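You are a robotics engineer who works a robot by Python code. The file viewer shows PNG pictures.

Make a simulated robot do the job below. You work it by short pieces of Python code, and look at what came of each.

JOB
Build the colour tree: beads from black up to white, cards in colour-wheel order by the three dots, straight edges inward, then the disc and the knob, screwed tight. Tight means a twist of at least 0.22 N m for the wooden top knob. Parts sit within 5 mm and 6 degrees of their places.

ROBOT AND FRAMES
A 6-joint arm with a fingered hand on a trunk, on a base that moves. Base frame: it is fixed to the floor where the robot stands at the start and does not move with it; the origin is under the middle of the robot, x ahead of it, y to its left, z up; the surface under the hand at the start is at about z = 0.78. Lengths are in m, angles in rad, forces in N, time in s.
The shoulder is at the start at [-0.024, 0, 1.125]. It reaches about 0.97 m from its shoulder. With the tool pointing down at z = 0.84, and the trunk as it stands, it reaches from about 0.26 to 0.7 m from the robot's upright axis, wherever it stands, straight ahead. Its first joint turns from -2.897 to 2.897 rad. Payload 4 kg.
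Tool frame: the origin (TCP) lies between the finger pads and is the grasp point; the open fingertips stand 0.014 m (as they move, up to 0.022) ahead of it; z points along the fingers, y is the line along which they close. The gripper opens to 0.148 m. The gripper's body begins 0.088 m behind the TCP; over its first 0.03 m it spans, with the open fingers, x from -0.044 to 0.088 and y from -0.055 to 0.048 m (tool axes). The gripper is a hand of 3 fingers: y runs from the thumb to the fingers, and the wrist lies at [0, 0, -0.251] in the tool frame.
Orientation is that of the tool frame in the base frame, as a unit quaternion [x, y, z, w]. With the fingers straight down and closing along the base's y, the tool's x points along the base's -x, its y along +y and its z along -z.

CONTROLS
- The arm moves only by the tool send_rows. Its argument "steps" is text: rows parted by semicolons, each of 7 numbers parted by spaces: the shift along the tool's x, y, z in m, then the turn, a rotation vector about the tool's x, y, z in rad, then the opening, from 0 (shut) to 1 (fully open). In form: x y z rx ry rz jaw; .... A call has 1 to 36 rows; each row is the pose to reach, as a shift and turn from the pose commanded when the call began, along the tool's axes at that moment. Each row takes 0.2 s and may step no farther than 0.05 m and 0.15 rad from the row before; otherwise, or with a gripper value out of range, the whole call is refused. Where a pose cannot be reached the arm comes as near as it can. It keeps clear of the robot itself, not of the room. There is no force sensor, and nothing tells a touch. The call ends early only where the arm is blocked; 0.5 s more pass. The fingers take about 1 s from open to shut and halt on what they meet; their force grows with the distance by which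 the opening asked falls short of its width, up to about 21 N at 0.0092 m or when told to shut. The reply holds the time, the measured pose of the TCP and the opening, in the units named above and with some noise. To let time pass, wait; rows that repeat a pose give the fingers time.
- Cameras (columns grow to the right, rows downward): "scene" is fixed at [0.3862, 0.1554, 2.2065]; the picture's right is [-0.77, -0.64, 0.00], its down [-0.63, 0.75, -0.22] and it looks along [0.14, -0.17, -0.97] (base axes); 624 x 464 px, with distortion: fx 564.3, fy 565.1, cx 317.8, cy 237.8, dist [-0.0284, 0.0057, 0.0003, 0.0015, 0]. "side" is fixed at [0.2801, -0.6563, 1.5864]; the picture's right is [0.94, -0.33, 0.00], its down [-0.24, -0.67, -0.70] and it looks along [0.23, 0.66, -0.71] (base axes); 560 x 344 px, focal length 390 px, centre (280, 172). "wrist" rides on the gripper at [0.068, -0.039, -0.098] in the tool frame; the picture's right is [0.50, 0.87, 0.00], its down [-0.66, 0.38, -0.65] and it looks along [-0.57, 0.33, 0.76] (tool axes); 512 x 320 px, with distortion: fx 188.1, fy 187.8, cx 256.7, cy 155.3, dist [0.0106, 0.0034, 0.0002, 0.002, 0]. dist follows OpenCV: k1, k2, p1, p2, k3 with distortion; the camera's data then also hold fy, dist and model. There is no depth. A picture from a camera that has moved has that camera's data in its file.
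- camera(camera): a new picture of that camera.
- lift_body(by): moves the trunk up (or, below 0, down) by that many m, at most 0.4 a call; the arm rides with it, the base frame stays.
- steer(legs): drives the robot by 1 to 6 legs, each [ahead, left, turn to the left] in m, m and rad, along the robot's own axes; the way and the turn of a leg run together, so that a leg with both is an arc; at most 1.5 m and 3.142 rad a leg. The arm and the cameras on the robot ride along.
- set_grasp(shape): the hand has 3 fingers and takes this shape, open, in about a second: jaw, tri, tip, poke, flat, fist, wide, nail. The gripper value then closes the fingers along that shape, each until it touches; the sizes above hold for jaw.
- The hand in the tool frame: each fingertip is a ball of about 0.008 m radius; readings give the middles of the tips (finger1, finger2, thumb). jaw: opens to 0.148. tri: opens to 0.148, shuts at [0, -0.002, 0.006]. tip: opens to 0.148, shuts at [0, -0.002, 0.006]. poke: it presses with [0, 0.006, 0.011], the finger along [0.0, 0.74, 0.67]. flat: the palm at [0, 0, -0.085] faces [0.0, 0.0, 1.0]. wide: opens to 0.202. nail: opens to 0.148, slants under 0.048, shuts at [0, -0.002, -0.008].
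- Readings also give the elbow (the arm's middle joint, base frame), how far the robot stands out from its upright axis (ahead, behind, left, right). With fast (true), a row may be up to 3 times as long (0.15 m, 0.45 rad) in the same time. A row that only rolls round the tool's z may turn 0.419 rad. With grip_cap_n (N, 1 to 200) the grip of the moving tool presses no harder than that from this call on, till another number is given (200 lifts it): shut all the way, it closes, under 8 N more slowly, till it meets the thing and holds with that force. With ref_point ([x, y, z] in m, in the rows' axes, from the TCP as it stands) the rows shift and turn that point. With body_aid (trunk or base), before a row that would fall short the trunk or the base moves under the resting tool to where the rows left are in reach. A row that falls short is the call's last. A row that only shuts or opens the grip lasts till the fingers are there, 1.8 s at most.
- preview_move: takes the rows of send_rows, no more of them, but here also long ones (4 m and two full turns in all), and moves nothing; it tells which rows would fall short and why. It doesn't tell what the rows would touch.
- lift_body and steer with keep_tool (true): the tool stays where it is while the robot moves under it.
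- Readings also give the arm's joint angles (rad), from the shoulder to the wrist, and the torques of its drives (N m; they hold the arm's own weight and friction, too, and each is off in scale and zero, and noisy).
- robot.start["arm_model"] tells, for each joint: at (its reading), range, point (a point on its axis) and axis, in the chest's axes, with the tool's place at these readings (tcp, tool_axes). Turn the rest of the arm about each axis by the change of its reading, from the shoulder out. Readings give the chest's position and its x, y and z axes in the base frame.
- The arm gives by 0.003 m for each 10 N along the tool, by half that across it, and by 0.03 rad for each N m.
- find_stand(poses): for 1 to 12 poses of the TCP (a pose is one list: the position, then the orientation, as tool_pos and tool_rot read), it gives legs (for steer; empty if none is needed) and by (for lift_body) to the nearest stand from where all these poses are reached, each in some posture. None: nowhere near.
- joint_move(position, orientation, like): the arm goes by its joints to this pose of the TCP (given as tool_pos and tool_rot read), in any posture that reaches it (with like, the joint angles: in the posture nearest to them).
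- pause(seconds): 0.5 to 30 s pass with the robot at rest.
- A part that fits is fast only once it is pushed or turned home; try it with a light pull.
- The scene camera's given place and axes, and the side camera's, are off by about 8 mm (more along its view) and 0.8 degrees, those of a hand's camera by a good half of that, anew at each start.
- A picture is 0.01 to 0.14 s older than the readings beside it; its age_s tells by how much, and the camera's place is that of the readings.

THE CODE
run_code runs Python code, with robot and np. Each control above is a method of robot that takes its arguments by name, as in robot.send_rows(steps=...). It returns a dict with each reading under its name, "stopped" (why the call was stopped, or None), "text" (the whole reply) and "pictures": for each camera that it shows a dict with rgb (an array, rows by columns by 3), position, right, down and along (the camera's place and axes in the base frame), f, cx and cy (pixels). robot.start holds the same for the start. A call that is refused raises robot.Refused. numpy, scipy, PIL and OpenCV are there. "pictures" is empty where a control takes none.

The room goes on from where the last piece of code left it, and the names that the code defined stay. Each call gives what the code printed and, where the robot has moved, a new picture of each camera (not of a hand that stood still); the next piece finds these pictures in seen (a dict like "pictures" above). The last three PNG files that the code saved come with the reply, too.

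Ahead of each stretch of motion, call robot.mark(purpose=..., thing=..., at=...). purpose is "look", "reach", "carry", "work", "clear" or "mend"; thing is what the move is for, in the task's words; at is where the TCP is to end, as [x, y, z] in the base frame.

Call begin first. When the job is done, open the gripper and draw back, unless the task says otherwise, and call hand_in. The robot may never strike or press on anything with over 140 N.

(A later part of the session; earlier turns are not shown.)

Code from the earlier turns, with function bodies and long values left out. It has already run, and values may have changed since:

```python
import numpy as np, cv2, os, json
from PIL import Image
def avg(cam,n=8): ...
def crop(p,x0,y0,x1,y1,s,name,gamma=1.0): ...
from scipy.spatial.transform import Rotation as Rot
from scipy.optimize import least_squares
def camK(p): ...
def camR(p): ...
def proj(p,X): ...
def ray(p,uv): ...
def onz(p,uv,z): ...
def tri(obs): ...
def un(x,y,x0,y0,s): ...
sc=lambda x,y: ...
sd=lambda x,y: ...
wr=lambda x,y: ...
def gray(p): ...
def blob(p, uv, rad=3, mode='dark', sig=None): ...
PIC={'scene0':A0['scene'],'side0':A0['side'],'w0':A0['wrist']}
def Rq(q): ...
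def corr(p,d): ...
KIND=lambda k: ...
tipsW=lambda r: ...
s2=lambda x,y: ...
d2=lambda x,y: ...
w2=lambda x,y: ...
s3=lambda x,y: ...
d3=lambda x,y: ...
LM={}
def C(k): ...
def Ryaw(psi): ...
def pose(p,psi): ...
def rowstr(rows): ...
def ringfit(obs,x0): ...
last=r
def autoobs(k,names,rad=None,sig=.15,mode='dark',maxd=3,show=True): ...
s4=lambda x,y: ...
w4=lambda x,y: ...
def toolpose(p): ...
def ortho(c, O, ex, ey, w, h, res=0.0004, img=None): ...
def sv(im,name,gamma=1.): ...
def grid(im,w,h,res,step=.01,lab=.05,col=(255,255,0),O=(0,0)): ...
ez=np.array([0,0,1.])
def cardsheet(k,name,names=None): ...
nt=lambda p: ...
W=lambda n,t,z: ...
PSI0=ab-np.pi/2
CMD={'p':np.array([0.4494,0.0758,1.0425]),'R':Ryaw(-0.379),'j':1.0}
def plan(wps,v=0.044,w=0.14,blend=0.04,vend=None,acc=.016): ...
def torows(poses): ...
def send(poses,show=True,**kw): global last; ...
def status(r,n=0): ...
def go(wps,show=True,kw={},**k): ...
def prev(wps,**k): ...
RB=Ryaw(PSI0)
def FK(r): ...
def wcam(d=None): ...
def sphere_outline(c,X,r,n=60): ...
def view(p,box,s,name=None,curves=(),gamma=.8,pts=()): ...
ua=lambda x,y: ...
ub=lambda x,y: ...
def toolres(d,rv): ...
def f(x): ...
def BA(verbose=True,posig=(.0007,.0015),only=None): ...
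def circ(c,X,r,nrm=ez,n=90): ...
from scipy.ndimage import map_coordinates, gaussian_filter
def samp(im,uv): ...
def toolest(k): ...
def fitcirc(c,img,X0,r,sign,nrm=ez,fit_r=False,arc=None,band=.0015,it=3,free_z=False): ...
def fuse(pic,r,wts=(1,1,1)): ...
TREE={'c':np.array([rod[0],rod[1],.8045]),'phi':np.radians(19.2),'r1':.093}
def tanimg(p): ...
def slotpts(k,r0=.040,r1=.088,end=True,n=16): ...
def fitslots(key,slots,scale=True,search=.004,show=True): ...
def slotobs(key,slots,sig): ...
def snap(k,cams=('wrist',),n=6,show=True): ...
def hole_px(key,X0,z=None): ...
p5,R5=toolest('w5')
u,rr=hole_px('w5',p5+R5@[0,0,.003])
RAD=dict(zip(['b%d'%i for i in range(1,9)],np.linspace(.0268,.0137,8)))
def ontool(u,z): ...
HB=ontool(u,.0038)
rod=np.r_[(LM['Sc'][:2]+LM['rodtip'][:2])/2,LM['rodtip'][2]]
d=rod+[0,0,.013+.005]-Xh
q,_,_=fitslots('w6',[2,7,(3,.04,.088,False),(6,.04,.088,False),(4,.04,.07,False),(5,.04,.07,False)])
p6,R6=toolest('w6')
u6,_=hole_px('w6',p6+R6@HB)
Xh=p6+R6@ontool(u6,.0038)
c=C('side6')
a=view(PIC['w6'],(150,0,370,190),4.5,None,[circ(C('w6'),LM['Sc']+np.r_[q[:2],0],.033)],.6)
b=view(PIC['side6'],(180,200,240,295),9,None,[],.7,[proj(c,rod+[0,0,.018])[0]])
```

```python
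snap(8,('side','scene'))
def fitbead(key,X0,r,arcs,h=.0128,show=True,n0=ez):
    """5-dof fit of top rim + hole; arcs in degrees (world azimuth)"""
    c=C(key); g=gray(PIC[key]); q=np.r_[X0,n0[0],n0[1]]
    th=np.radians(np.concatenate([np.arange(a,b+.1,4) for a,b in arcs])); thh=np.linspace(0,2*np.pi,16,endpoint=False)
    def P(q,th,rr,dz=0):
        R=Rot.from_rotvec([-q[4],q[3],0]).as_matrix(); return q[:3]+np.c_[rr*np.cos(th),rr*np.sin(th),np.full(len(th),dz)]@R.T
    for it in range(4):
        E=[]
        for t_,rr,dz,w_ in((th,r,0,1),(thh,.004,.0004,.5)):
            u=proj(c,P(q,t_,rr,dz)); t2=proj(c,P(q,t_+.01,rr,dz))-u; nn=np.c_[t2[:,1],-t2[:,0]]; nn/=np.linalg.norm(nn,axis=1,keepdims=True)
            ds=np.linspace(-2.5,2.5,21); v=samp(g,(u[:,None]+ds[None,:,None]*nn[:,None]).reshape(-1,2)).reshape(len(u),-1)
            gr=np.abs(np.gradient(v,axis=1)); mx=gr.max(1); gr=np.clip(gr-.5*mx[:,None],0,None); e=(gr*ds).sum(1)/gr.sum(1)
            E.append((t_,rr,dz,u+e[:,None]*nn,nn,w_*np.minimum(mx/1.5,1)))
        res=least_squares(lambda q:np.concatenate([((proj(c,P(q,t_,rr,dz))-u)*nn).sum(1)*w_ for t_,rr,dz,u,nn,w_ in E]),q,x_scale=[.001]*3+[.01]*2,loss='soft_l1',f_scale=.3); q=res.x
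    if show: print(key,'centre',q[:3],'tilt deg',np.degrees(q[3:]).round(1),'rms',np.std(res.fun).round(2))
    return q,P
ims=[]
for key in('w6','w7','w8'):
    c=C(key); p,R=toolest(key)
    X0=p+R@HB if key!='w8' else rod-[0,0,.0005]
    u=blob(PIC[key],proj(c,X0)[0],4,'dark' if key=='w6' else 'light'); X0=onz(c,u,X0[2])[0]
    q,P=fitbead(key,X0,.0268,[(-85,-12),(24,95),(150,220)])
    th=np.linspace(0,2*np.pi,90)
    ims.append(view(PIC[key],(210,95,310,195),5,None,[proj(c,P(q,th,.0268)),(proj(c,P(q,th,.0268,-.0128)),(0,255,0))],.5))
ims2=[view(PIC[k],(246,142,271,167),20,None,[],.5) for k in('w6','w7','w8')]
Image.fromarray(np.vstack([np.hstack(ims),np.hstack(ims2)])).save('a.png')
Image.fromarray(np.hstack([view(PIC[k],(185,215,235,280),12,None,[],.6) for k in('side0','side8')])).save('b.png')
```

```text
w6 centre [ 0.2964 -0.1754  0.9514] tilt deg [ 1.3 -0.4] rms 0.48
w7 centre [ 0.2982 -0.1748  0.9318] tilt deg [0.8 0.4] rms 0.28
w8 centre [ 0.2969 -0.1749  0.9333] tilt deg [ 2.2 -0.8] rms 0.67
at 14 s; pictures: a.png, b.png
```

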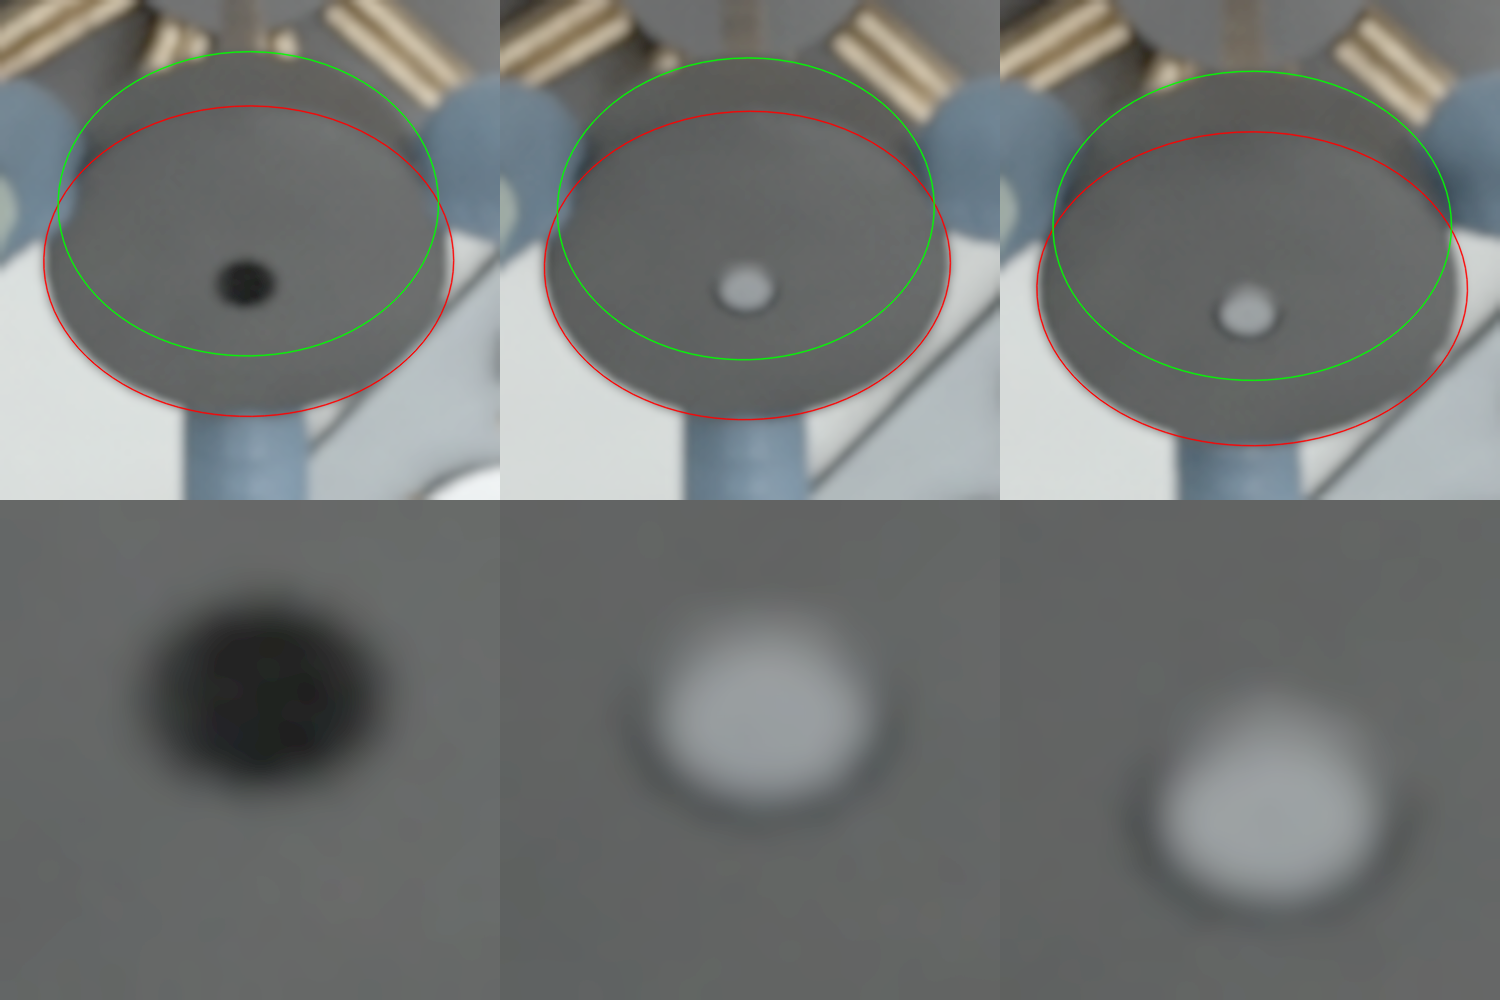

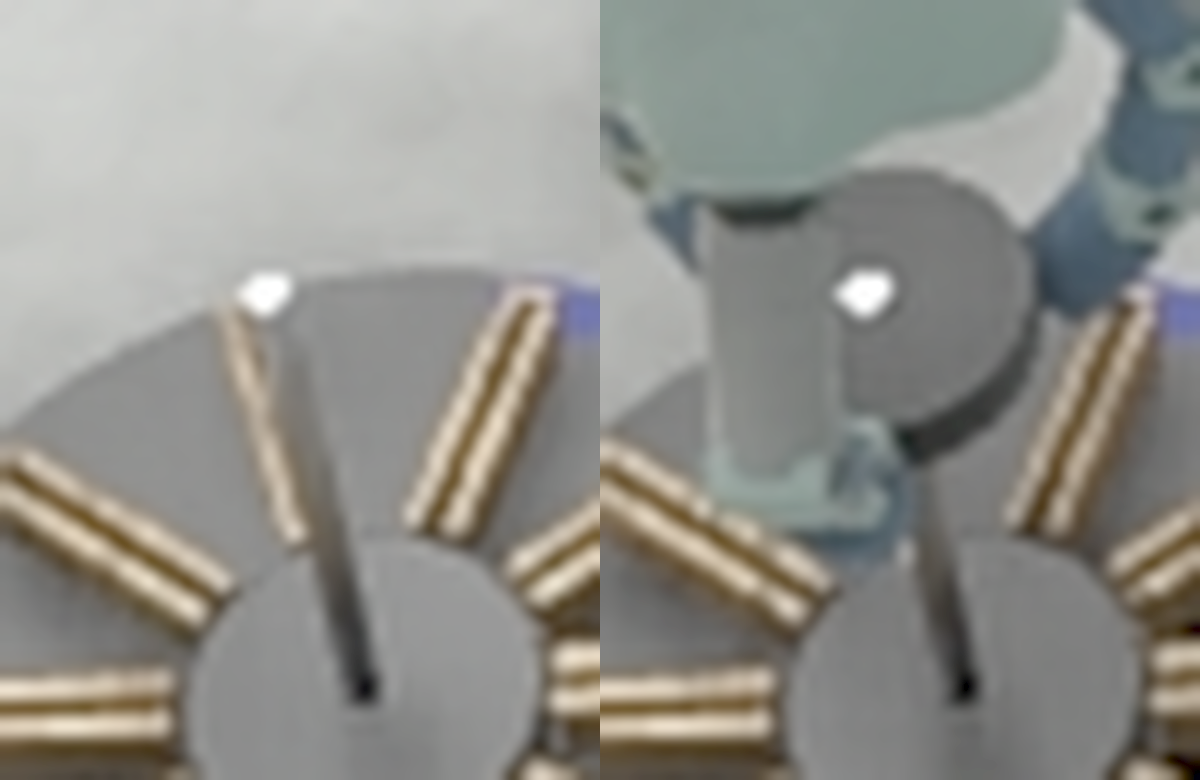

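```python
from scipy.optimize import minimize
def tipfit(key,box):
    c=C(key); g=gray(PIC[key]); x0,y0,x1,y1=box; ss=4
    xs=(np.arange((x1-x0+8)*ss)+.5)/ss-.5+x0-4; ys=(np.arange((y1-y0+8)*ss)+.5)/ss-.5+y0-4
    U,V=np.meshgrid(xs,ys); v=ray(c,np.c_[U.ravel(),V.ravel()]); o=c['position']; obs=g[y0:y1,x0:x1].ravel()
    def hit(z): return o[:2]+v[:,:2]*((z-o[2])/v[:,2])[:,None]
    soft=lambda d:1/(1+np.exp(np.clip(d/.00007,-30,30)))
    def model(q):
        rx,ry,dx,dy,h,rr,rd,sg=q; zt=rod[2]; R_=np.array([rx,ry])
        A=hit(zt); B=hit(zt-h); top=soft(np.linalg.norm(A-R_,axis=1)-rr)
        AB=B-A; t=np.clip(((R_-A)*AB).sum(1)/((AB*AB).sum(1)+1e-12),0,1); body=soft(np.linalg.norm(A+t[:,None]*AB-R_,axis=1)-rr)
        dec=soft(np.linalg.norm(B-R_-[dx,dy],axis=1)-rd)*(1-body)
        cols=[]
        for mk in(top,body-top,dec):
            im=gaussian_filter(mk.reshape(U.shape),sg*ss).reshape(len(ys)//ss,ss,len(xs)//ss,ss).mean((1,3))[4:-4,4:-4]; cols.append(im.ravel())
        return np.array(cols).T
    def f(q):
        M=model(q[:8]); bg=q[10]; return bg+M@np.array([q[8]-bg,q[9]-bg,DARK-bg])-obs
    u=blob(PIC[key],[(x0+x1)/2,(y0+y1)/2],4,'light'); X=onz(c,u,rod[2])[0]
    r=least_squares(f,[X[0],X[1],.0005,0,.0012,.0037,.0042,1.,obs.max(),np.median(obs)*1.3,np.median(obs)],x_scale=[.0002]*7+[.1,3,3,1],diff_step=None)
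    sd_=np.sqrt(np.diag(np.linalg.pinv(r.jac.T@r.jac)))*np.std(r.fun)
    print(key,'rod',r.x[:2],'bead-rod',(r.x[2:4]*1e3).round(2),'+-',(sd_[2:4]*1e3).round(2),'h,rr,rd',(r.x[4:7]*1e3).round(2),r.x[7:].round(1),'rms',np.std(r.fun).round(2))
    return r
DARK=gray(PIC['w6'])[150:154,257:261].mean(); print(DARK,gray(PIC['w6'])[140:143,250:268].mean())
r7=tipfit('w7',(248,141,270,163)); r8=tipfit('w8',(248,146,270,168))
c=C('side8'); g=gray(PIC['side8'])
for z in(.931,):
    X,rr,e=fitcirc(c,g,np.r_[rod[:2],z],.0268,0,arc=np.radians(np.arange(-70,15,4)),band=.003); print('side rim lower right',(X-rod)*1e3,e)
    X,rr,e=fitcirc(c,g,np.r_[rod[:2],z],.0268,0,arc=np.radians(np.r_[np.arange(-60,10,4),np.arange(45,105,4)]),band=.003); print('side rim',(X-rod)*1e3,e)
u=blob(PIC['side8'],proj(c,rod)[0],3,'light'); print('tip in side',(onz(c,u,rod[2])[0]-rod)*1e3)
```

```text
5.2291665 43.278805
w7 rod [ 0.2983 -0.1749] bead-rod [1.91 0.13] +- [0.13 0.02] h,rr,rd [1.93 3.43 4.3 ] [ 1.  97.6 53.3 40. ] rms 1.21
w8 rod [ 0.2983 -0.175 ] bead-rod [1.79 0.08] +- [0.08 0.02] h,rr,rd [1.96 3.38 4.41] [  1.  101.8  62.5  40.2] rms 1.55
side rim lower right [ 0.3015  0.2264 -1.2722] 0.0005689853654299707
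side rim [ 0.3187  0.0883 -1.2722] 0.0007161560241806662
tip in side [-0.7182  0.4929  0.    ]
at 14 s; pictures: none, as the robot has not moved
```

```python
SL=[2,7,(3,.04,.088,False),(6,.04,.088,False),(4,.04,.07,False),(5,.04,.07,False)]
for key in('w6','w7','w8'):
    q,_,_=fitslots(key,SL); p,R=toolest(key); print('   hand rel tree',((p[:2]-q[:2]-rod[:2])*1e3).round(2),'z',p[2],' cmd rel',((PIC[key]['cmd']['p']-rod)*1e3).round(2))
    autoobs(key,['disc','b3'],rad=3,sig=.2)
    slotobs(key,SL+[3,6],.2)
BA(posig=(.0004,.001),only=['b2','rodtip','Sc'])
for key in('w6','w7','w8'):
    p,R=toolest(key); print(key,((p-LM['Sc'])*1e3).round(2),(Rot.from_matrix(R@CMD['R'].T).as_rotvec()*1000).round(1))
    if key!='w6':
        rr_={'w7':r7,'w8':r8}[key]; 
        u=blob(PIC[key],(259,152 if key=='w7' else 157),4,'light'); c=C(key); v=ray(c,u)[0]; 
        t=np.linalg.lstsq(v[:2,None],(LM['Sc']-c['position'])[:2],rcond=None)[0][0]; print('  tip where ray meets axis',c['position']+t*v)
```

```text
w6 d(mm) [ 0.94 -0.77] dphi(deg) -0.05 scale -0.0002 score 51.2
   hand rel tree [ 0.13 -0.11] z 0.954592411890148  cmd rel [ 2.28  0.09 22.8 ]
w6 disc [309.  201.5] [-0.64  0.38] 
w6 b3 [324.3 169.6] [-0.62  0.34] 
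w6 d(mm) [ 0.95 -0.71] dphi(deg) -0.01 scale -0.0008 score 50.6
w7 d(mm) [ 0.65 -0.07] dphi(deg) -0.05 scale 0.0004 score 50.7
   hand rel tree [ 1.09 -0.26] z 0.935509939962095  cmd rel [2.58 0.19 0.8 ]
w7 disc [311.2 208.8] [-0.17  0.36] 
w7 b3 [327.7 177.1] [0.1  0.39] 
w7 d(mm) [0.66 0.  ] dphi(deg) -0.01 scale -0.0006 score 50.0
w8 d(mm) [ 0.55 -0.18] dphi(deg) -0.09 scale -0.0014 score 51.9
   hand rel tree [ 1.97 -0.32] z 0.9296213686938452  cmd rel [ 2.58  0.19 -5.2 ]
w8 disc [311.9 211. ] [-0.31  0.07] 
w8 b3 [328.6 179.2] [-0.31  0.03] 
w8 d(mm) [ 0.57 -0.11] dphi(deg) -0.05 scale -0.0022 score 51.4
rms 0.520561918155573
scene [ 0.0002  0.0076  0.005  -0.009   0.0048 -0.0055] +- [0.0035 0.0041 0.0015 0.0029 0.0025 0.0011]
side [0.0011 0.0008 0.0017 0.0008 0.0037 0.0101] +- [0.002  0.0018 0.0012 0.0019 0.0019 0.0013]
wrist [-0.0023 -0.0053  0.0019 -0.0066  0.0049  0.001 ] +- [0.0003 0.0006 0.0009 0.0012 0.0012 0.0013]
{'w0': [-0.4, 0.1, -0.0, -0.1, -0.9, 0.0], 'w1': [-0.0, -0.4, -0.4, 0.3, -0.5, 0.3], 'w2': [0.1, 0.4, 0.3, -0.5, 0.3, 0.0], 'w3': [-0.2, -0.3, -0.1, 0.2, 0.1, -0.7], 'w4': [0.6, -0.0, 0.0, 0.1, 0.8, 0.4], 'w5': [0.4, -0.0, -0.1, 0.1, -0.0, 0.3], 'w6': [0.2, -0.2, -0.0, 0.2, 0.6, 0.0], 'w7': [-0.3, -0.1, 0.1, 0.2, -0.5, -0.1], 'w8': [-0.3, 0.0, -0.2, -0.4, 0.1, -0.3]}
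Sc [ 0.2967 -0.1756  0.8063] +- [0.0005 0.0004 0.0009]
b2 [ 0.6378 -0.1297  0.7998] +- [0.0006 0.0005 0.0009]
rodtip [ 0.2967 -0.1757  0.9336] +- [0.0006 0.0004 0.0012]
  out w1 b7 [-0.3202  0.4868]
w6 [  0.57   0.31 148.18] [-1.5 -1.2 -2. ]
w7 [  1.52   0.26 129.05] [-2.4 -0.4 -1.9]
  tip where ray meets axis [ 0.2967 -0.1757  0.9344]
w8 [  2.2    0.14 123.56] [-2.3  1.2 -2. ]
  tip where ray meets axis [ 0.2967 -0.1758  0.9346]
at 14 s; pictures: none, as the robot has not moved
```

```python
rod=np.r_[LM['Sc'][:2],0.9342]; TREE['c']=LM['Sc'].copy()
robot.mark(purpose='mend',thing='black bead',at=[rod[0],rod[1],.92])
p0=CMD['p'].copy()
r=send([(p0+[-.0006,0,.0035],CMD['R'],CMD['j']),(p0+[-.0014,-.0001,.0037],CMD['R'],CMD['j']),(p0+[-.0014,-.0001,.001],CMD['R'],CMD['j']),(p0+[-.0014,-.0001,-.002],CMD['R'],CMD['j'])])
snap(9,('wrist',))
q,_,_=fitslots('w9',SL); p,R=toolest('w9'); print('   hand rel tree',((p[:2]-q[:2]-rod[:2])*1e3).round(2),'z',p[2])
Image.fromarray(np.hstack([view(PIC[k],(210,95,310,195),6,None,[],.5) for k in('w8','w9')])).save('a.png')
```

```text
t=15.6 rows=4 cmd [ 0.2976 -0.1746  0.9251] read-cmd [ 0.1 -0.1  0.6] rot [-2. -2. -2.]
   grip 0.0515 tips [[0.0289, 0.0141, 0.0051], [-0.0265, 0.0127, 0.0047], [-0.0004, -0.0334, 0.0054]] tq [2.47, -14.97, 0.7, -4.16, -0.25, 0.14, -0.01] q [0.778, 0.407, 0.0, 2.023, 0.161, 0.621, -2.442] trunk [-0.275, 0.042]
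fused-cmd [-0.2 -0.3 -0.6] [-1.5 -0.6 -2.1]
w9 d(mm) [0.45 0.29] dphi(deg) 0.13 scale -0.0018 score 52.5
   hand rel tree [0.25 0.4 ] z 0.9244967216517488
at 16 s; pictures: scene, wrist, side, a.png
```

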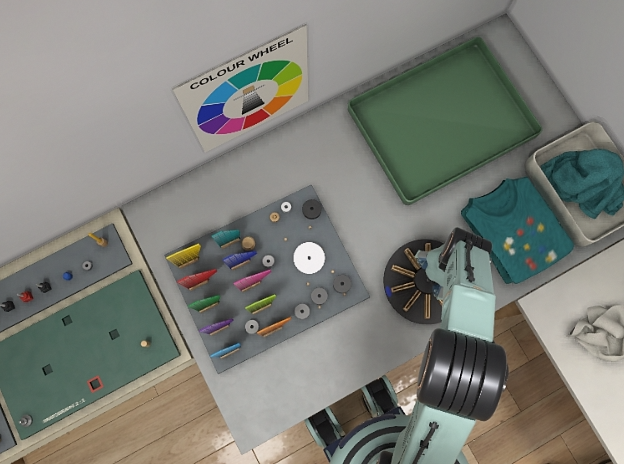

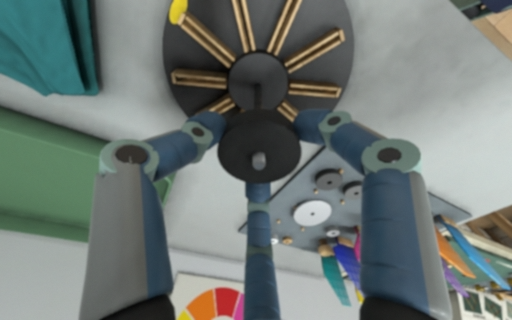

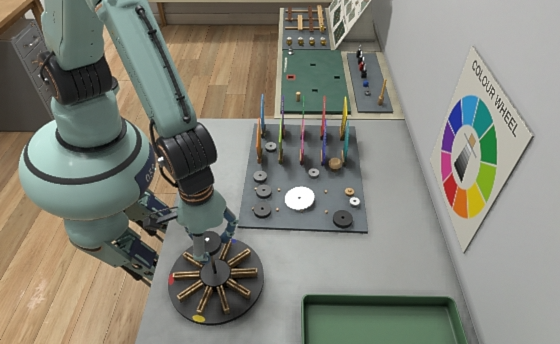

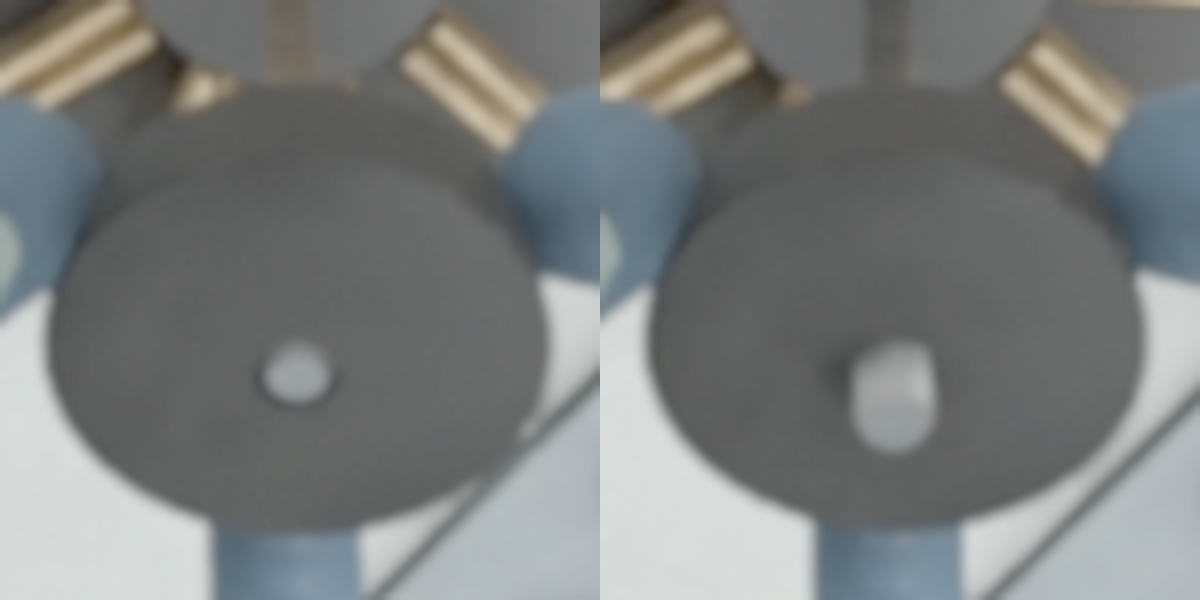

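```python
robot.mark(purpose='carry',thing='black bead',at=[rod[0],rod[1],.856])
tg=np.array([.298,-.1747,.856])
r=go([(tg,None,None,.02)])
snap(10,('wrist',))
view(PIC['w10'],(150,60,370,300),4,'a.png',[],.5)
```

```text
t=16.8 rows=4 cmd [ 0.298  -0.1747  0.856 ] read-cmd [ 0.2 -1.2 -1.5] rot [ 0.  0. -2.]
   grip 0.0514 tips [[0.0289, 0.0141, 0.0051], [-0.0265, 0.0127, 0.0047], [0.0001, -0.0329, 0.0047]] tq [1.98, -15.93, 0.67, -3.95, 0.04, -0.17, -0.02] q [0.763, 0.56, 0.0, 2.028, 0.206, 0.466, -2.478] trunk [-0.275, 0.042]
fused-cmd [-0.4 -1.1 -1.9] [-0.2  0.2 -3.6]
at 17 s; pictures: scene, wrist, side, a.png
```

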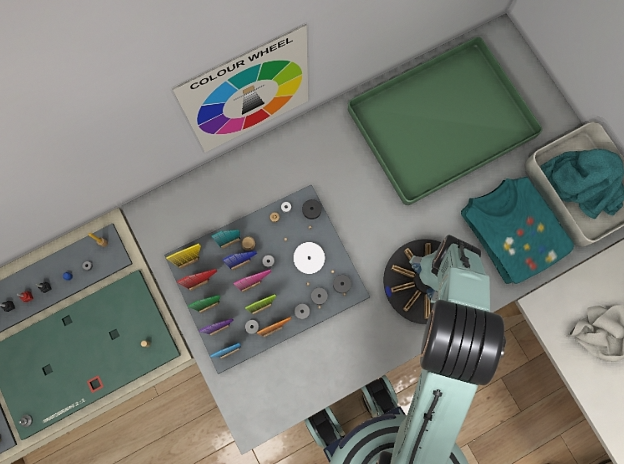

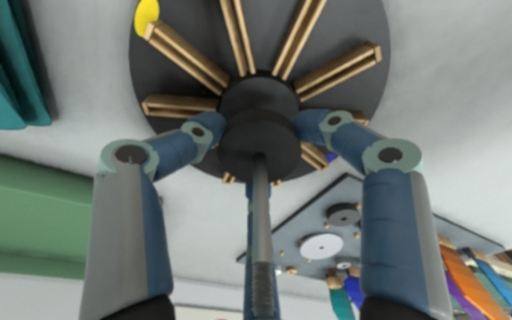

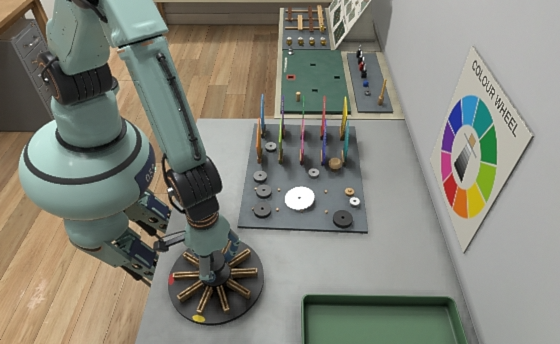

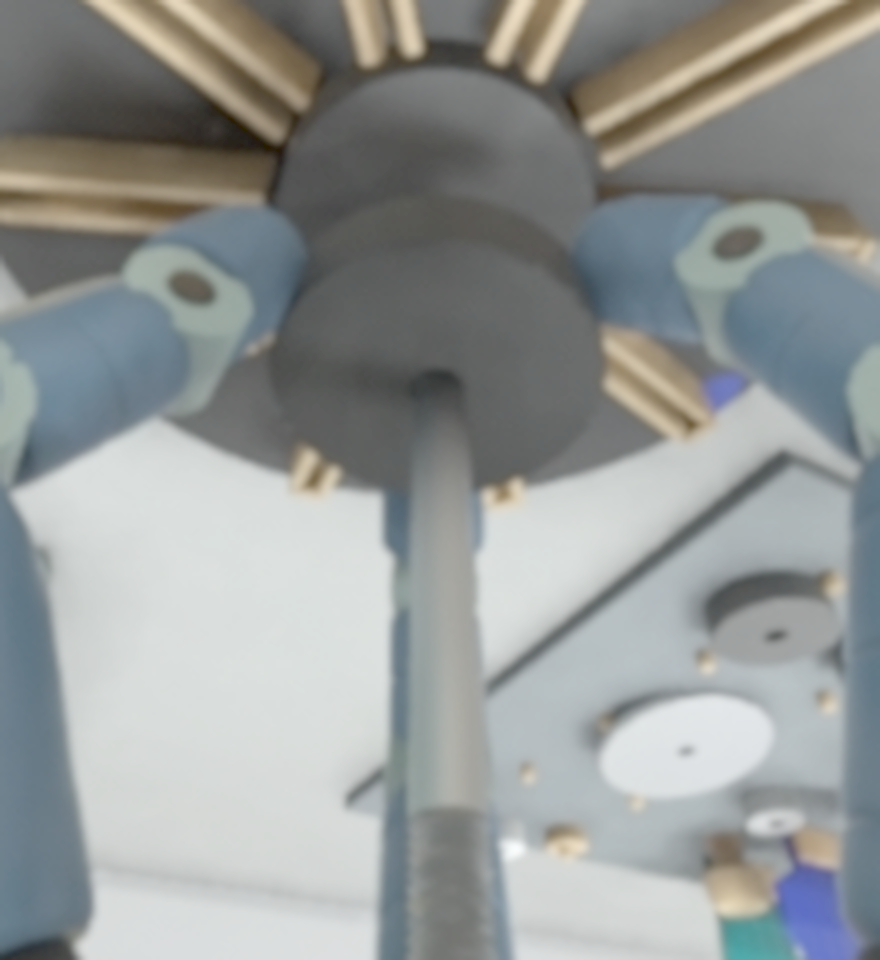

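```python
for k in('b2','b3','b4','b5','b6','b7','b8','p1','p3','p5'): print(k,nt(LM[k]))
c=C('scene0'); print('greys',[ (k,round(float(samp(gray(PIC['scene0']),circ(c,LM[k],.009,n=12)).mean()))) for k in RAD])
OFFB=np.array([-.0013,-.0004,0])   # hand lands here relative to the command, over the board
b=LM['b2']-OFFB; R2=Ryaw(PSI0-np.radians(28)); p0=CMD['p'].copy()
jo=(2*RAD['b2']+.017)/.148
robot.mark(purpose='clear',thing='black bead',at=list(p0+[.03,0,.05]))
send([(p0,RB,.47)],show=False)
robot.mark(purpose='reach',thing='second bead (darkest grey)',at=[b[0],b[1],.8015])
wps=[(p0+[.004,0,.045],RB,.5),(p0+[.09,.012,.055],RB,.48),([b[0],b[1],.875],R2,jo),([b[0],b[1],.825],R2,jo),([b[0],b[1],.8015],R2,jo,.014)]
prev(wps,blend=[.025,.04,.05,0])
r=go(wps,blend=[.025,.04,.05,0])
snap(11,('wrist','side'))
p,R=toolest('w11'); u,rr=hole_px('w11',LM['b2']); X=onz(C('w11'),u,LM['b2'][2])[0]; print('bead in tool',R.T@(X-p))
```

```text
b2 [0.6364 0.1361 0.7998]
b3 [0.4291 0.1533 0.7997]
b4 [0.4271 0.2182 0.7998]
b5 [0.4116 0.2735 0.7998]
b6 [0.4315 0.4005 0.7997]
b7 [0.5618 0.2954 0.7996]
b8 [0.6704 0.1934 0.7999]
p1 [0.5957 0.1612 0.7927]
p3 [0.4679 0.1603 0.7928]
p5 [0.4029 0.23   0.7926]
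greys [('b1', 55), ('b2', 66), ('b3', 74), ('b4', 114), ('b5', 135), ('b6', 151), ('b7', 156), ('b8', 218)]
every row is in reach
t=21.3 rows=14 cmd [ 0.6391 -0.1293  0.8015] read-cmd [-1.6 -0.   3.3] rot [ 2. -1. -2.]
   grip 0.0671 tips [[0.0365, 0.0207, 0.0057], [-0.0358, 0.0211, 0.006], [-0.0002, -0.041, 0.0059]] tq [1.46, -22.46, 0.61, -6.08, 0.04, -0.23, -0.03] q [0.218, 0.99, 0.0, 1.175, 0.038, 0.85, -1.292] trunk [-0.275, 0.042]
fused-cmd [-0.5 -0.8  1.8] [ 1.4  1.2 -0.4]
bead in tool [ 0.0009 -0.0009  0.0035]
at 21 s; pictures: scene, wrist, side
```

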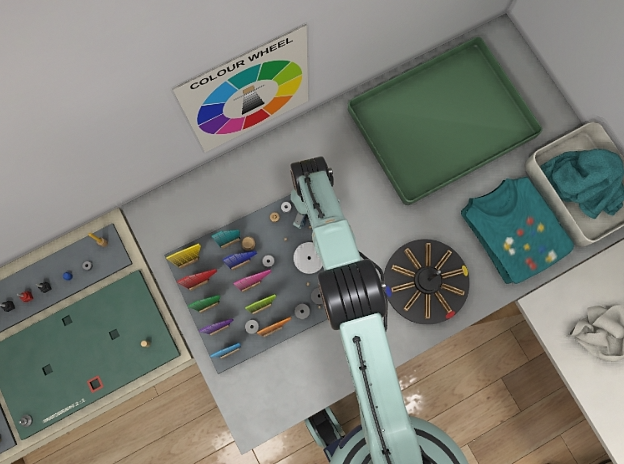

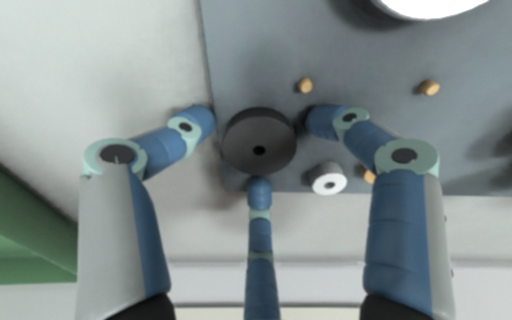

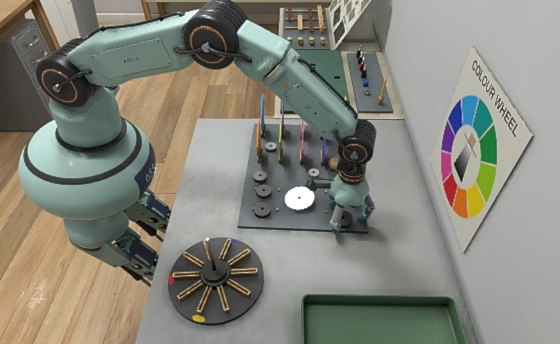

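```python
TIPSIDE=blob(PIC['side0'],proj(C('side0'),rod)[0],3,'light'); print(TIPSIDE,proj(C('side0'),rod)[0], blob(PIC['side8'],TIPSIDE,3,'light'))
KN=[11]
def nk(): KN[0]+=1; return KN[0]
def hover_measure(zt=.0035,SLs=None,draw=True):
    k=nk(); snap(k,('wrist','side')); key='w%d'%k
    q,_,_=fitslots(key,SLs or SL); p,R=toolest(key); sh=np.r_[q[:2],0]
    u,rr=hole_px(key,p+R@[0,0,zt]); Hw=p+R@ontool(u,zt)-sh
    cs_=C('side%d'%k); us=blob(PIC['side%d'%k],proj(cs_,Hw)[0],2.6)
    cw_=C(key); cw_['position']=cw_['position']-sh
    X,e=tri([(cw_,u),(cs_,us)]); 
    # slide along the wrist ray to meet the side camera's column
    v=ray(cw_,u)[0]; ts=np.linspace(-.004,.004,161); cols=proj(cs_,Hw+ts[:,None]*v)-us; t=ts[np.argmin(np.abs(cols[:,0]+.25*cols[:,1]))]; Hs=Hw+t*v
    print('hole px',u.round(2),'r %.2f'%(rr*1e3),'hand',((p-sh-rod)*1e3).round(2),'| hole-rod wrist',((Hw-rod)*1e3).round(2),' side',((Hs-rod)*1e3).round(2),'side px res',(proj(cs_,Hs)[0]-us).round(2))
    if draw:
        a=view(PIC[key],(180,40,340,200),4,None,[],.6); b=view(PIC['side%d'%k],(185,205,235,269),10,None,[],.7,[proj(cs_,np.r_[rod[:2],Hw[2]])[0]])
        Image.fromarray(np.hstack([a,b])).save('a.png')
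    return Hw-rod,Hs-rod
PH=np.array([.2980,-.1749,.954])
def carry_bead(name,label,extra=[],squeeze=.006,Rend=None,blend=None):
    robot.mark(purpose='reach',thing=label,at=list(CMD['p']))
    send([(CMD['p'],CMD['R'],(2*RAD[name]-squeeze)/.148)])
    k=nk(); snap(k,('wrist',),show=False); key='w%d'%k; p,R=toolest(key); u,rr=hole_px(key,p+R@[0,0,.0035]); X=onz(C(key),u,LM[name][2])[0]; H=R.T@(X-p); print('gripped: hole px',u.round(2),'in tool',(H*1e3).round(2))
    if last['grip_width']<2*RAD[name]-.0055 or np.abs(H[:2]).max()>.004: raise RuntimeError('bad grip')
    robot.mark(purpose='carry',thing=label,at=list(PH))
    p0=CMD['p'].copy(); Re=RB if Rend is None else Rend
    wps=[(p0+[0,0,.07],None,None)]+extra+[(PH+[0,0,.045],Re,None),(PH,Re,None,.014)]
    go(wps,blend=blend or [.05]*(1+len(extra))+[.03])
    return H
def mid(p0,f,z): q=p0+(PH-p0)*f; q[2]=z; return q
H=carry_bead('b2','second bead (darkest grey)',[(mid(CMD['p'],.7,1.0),RB,None)])
Hw,Hs=hover_measure(H[2])
```

```text
[206.6037 238.6867] [206.9437 238.7645] [206.639 238.852]
t=22.4 rows=1 cmd [ 0.6391 -0.1293  0.8015] read-cmd [-2.  -0.2  3.1] rot [ 0.  0. -2.]
   grip 0.0493 tips [[0.0238, 0.0151, 0.0042], [-0.0249, 0.015, 0.0039], [0.0, -0.0302, 0.0052]] tq [0.72, -23.1, 0.58, -5.86, -0.02, -0.12, 0.05] q [0.218, 0.988, 0.0, 1.176, 0.037, 0.848, -1.29] trunk [-0.275, 0.042]
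gripped: hole px [257.65 152.91] in tool [-1.75 -0.1   3.67]
t=25.8 rows=15 cmd [ 0.298  -0.1749  0.954 ] read-cmd [-0.8  0.4 -0.1] rot [-0. -2. -2.]
   grip 0.0489 tips [[0.0239, 0.0155, 0.0052], [-0.024, 0.0144, 0.0051], [0.0, -0.0302, 0.0052]] tq [1.38, -15.03, 0.56, -5.43, -0.05, -0.22, 0.07] q [0.784, 0.349, 0.0, 2.009, 0.147, 0.693, -2.429] trunk [-0.275, 0.042]
fused-cmd [-1.   0.2 -0.5] [-1.  -0.6 -1.7]
w13 d(mm) [-0.21  0.12] dphi(deg) 0.09 scale -0.0006 score 49.2
hole px [257.34 152.24] r 4.00 hand [ 0.54  0.77 19.26] | hole-rod wrist [ 1.54 -0.3  15.59]  side [ 1.5  -0.3  15.63] side px res [ 0.12 -0.48]
at 26 s; pictures: scene, wrist, side, a.png
```

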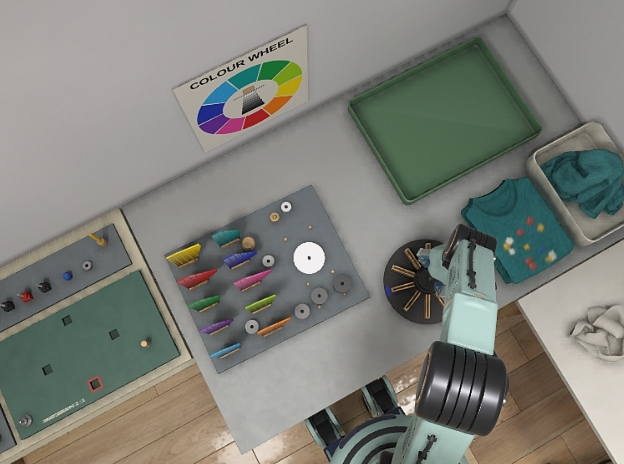

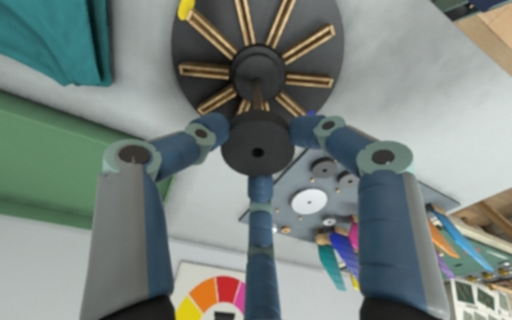

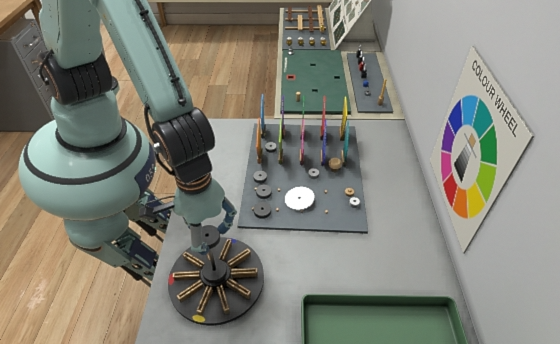

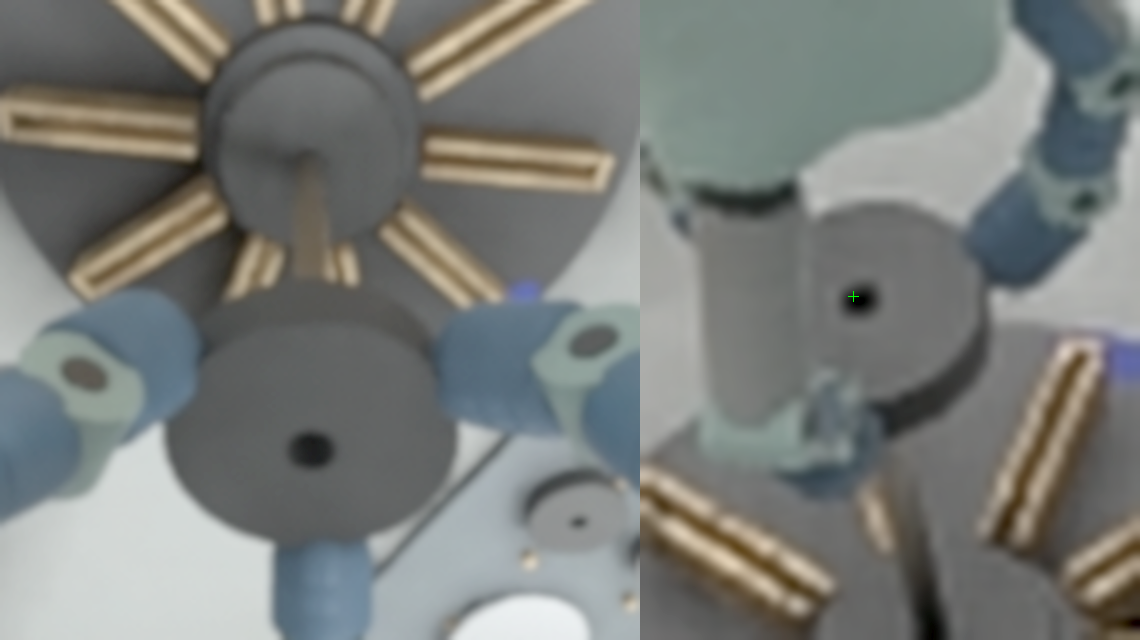

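```python
def thread_on(d,z=.932):
    p=CMD['p']+np.r_[d[:2],0]
    a=p+[0,0,-.006]; b=p.copy(); b[2]=z
    go([(a,None,None,.008),(b,None,None,.008)],blend=.002)
    k=nk(); snap(k,('wrist',)); key='w%d'%k
    q,_,_=fitslots(key,SL); pp,R=toolest(key); print('   hand rel tree',((pp[:2]-q[:2]-rod[:2])*1e3).round(2),'z',pp[2])
    view(PIC[key],(210,95,310,195),6,'a.png',[],.5)
    return pp[2]-CMD['p'][2]
thread_on([-.0018,.0003])
```

```text
t=26.9 rows=3 cmd [ 0.2962 -0.1746  0.932 ] read-cmd [ 0.8 -1.7  0.1] rot [ 0.  0. -2.]
   grip 0.0494 tips [[0.0239, 0.0155, 0.0052], [-0.0255, 0.0151, 0.0047], [0.0, -0.0302, 0.0052]] tq [1.47, -15.17, 0.74, -5.8, 0.06, -0.53, -0.02] q [0.782, 0.391, 0.0, 2.021, 0.157, 0.641, -2.442] trunk [-0.275, 0.042]
fused-cmd [-0.1 -1.2 -0.3] [ 0.1 -0.6 -1.7]
w14 d(mm) [ 0.37 -0.57] dphi(deg) 0.09 scale -0.0037 score 52.7
   hand rel tree [-0.93  0.35] z 0.9317086944766743
at 27 s; pictures: scene, wrist, side, a.png
```

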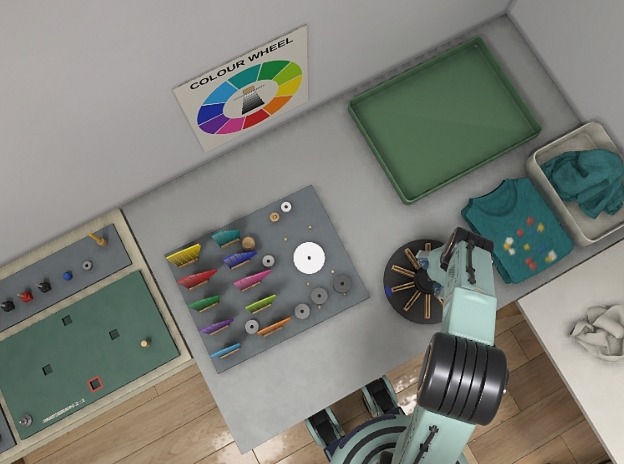

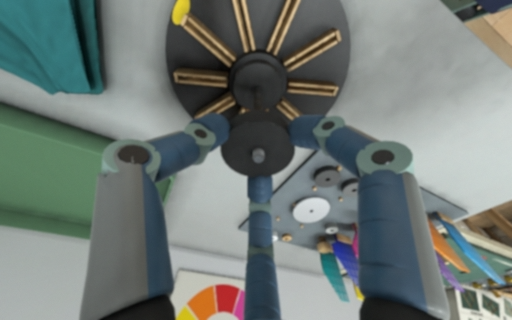

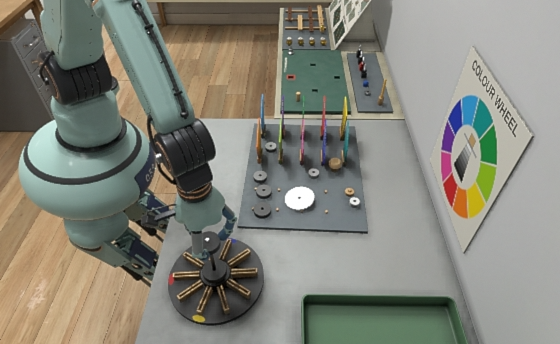

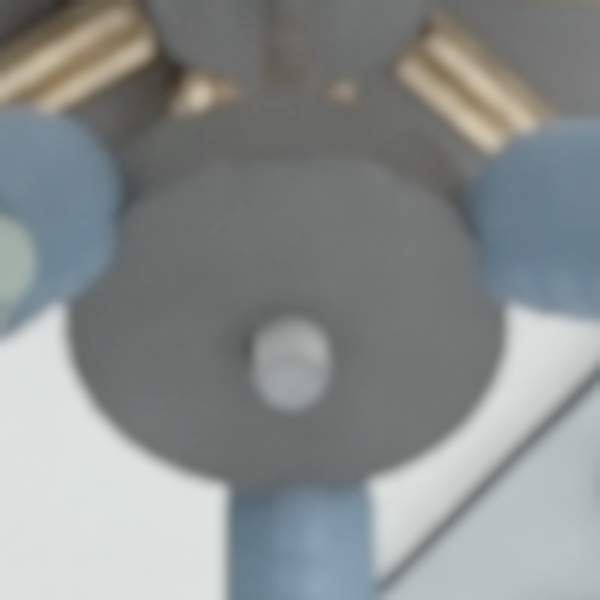

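```python
m=wcam()
def onfinger(u,az,off):
    d=np.array([np.cos(az),np.sin(az),0]); nn=np.cross(ez,d); 
    if nn@m['position']<0: nn=-nn
    v=ray(m,u)[0]; t=(off-nn@m['position'])/(nn@v); X=m['position']+t*v; return np.array([X@d,X[2]])
for key,us in(('w1',[(116.2,98.2),(104.5,153.9),(407.4,98.2),(426.8,155.4)]),('w2',[(177,123.5),(108.5,154),(355.8,114.3),(410,154.7)]),('w11',[(185,127),(117,154),(350,117),(404,156)]),('w6',[(198,131.5),(130,154),(334,121),(389,155)]),('w13',[(201,133),(132,154),(328,125),(384,157)])):
    o=[]
    for i,u in enumerate(us):
        u=blob(PIC[key],u,6 if i%2==0 else 12); o.append(onfinger(u,np.radians(-90 if i<2 else 30),.0085 if i%2==0 else .0095))
    print(key,PIC[key]['read']['grip_width'],'thumb dist,prox',o[0],o[1],'f1',o[2],o[3])
```

```text
Traceback (most recent call last):
  File "code37", line 11, in <module>
    print(key,PIC[key]['read']['grip_width'],'thumb dist,prox',o[0],o[1],'f1',o[2],o[3])
              ~~~~~~~~~~~~~~~~^^^^^^^^^^^^^^
KeyError: 'grip_width'
at 27 s; pictures: none, as the robot has not moved
```

```python
PIC['w1']['read']['grip_width']=.148
for key,us in(('w1',[(116.2,98.2),(104.5,153.9),(407.4,98.2),(426.8,155.4)]),('w2',[(177,123.5),(108.5,154),(355.8,114.3),(410,154.7)]),('w11',[(185,127),(117,154),(350,117),(404,156)]),('w6',[(198,131.5),(130,154),(334,121),(389,155)]),('w13',[(201,133),(132,154),(328,125),(384,157)])):
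    o=[]
    for i,u in enumerate(us):
        u=blob(PIC[key],u,6 if i%2==0 else 12); o.append(onfinger(u,np.radians(-90 if i<2 else 30),.0085 if i%2==0 else .0095))
    print(key,PIC[key]['read']['grip_width'],'thumb dist,prox',o[0],o[1],'f1',o[2],o[3])
Image.fromarray(np.hstack([view(PIC['side1'],(190,45,280,145),8,None,[],.7),view(PIC['side5'],(165,150,255,250),8,None,[],.7)])).save('a.png')
```

```text
w1 0.148 thumb dist,prox [ 0.2735 -0.0663] [ 0.0646 -0.0457] f1 [ 0.0774 -0.0158] [ 0.0658 -0.0476]
w2 0.0761 thumb dist,prox [ 0.0512 -0.0148] [ 0.0636 -0.0452] f1 [ 0.0577 -0.012 ] [ 0.0624 -0.0453]
w11 0.0671 thumb dist,prox [ 0.0474 -0.0145] [ 0.0616 -0.0441] f1 [ 0.0544 -0.0116] [ 0.0608 -0.0446]
w6 0.0512 thumb dist,prox [ 0.0411 -0.0142] [ 0.0591 -0.0425] f1 [ 0.0479 -0.01  ] [ 0.0575 -0.0424]
w13 0.0489 thumb dist,prox [ 0.0395 -0.0143] [ 0.0398 -0.0313] f1 [ 0.0446 -0.0109] [ 0.0556 -0.0421]
at 27 s; pictures: a.png
```

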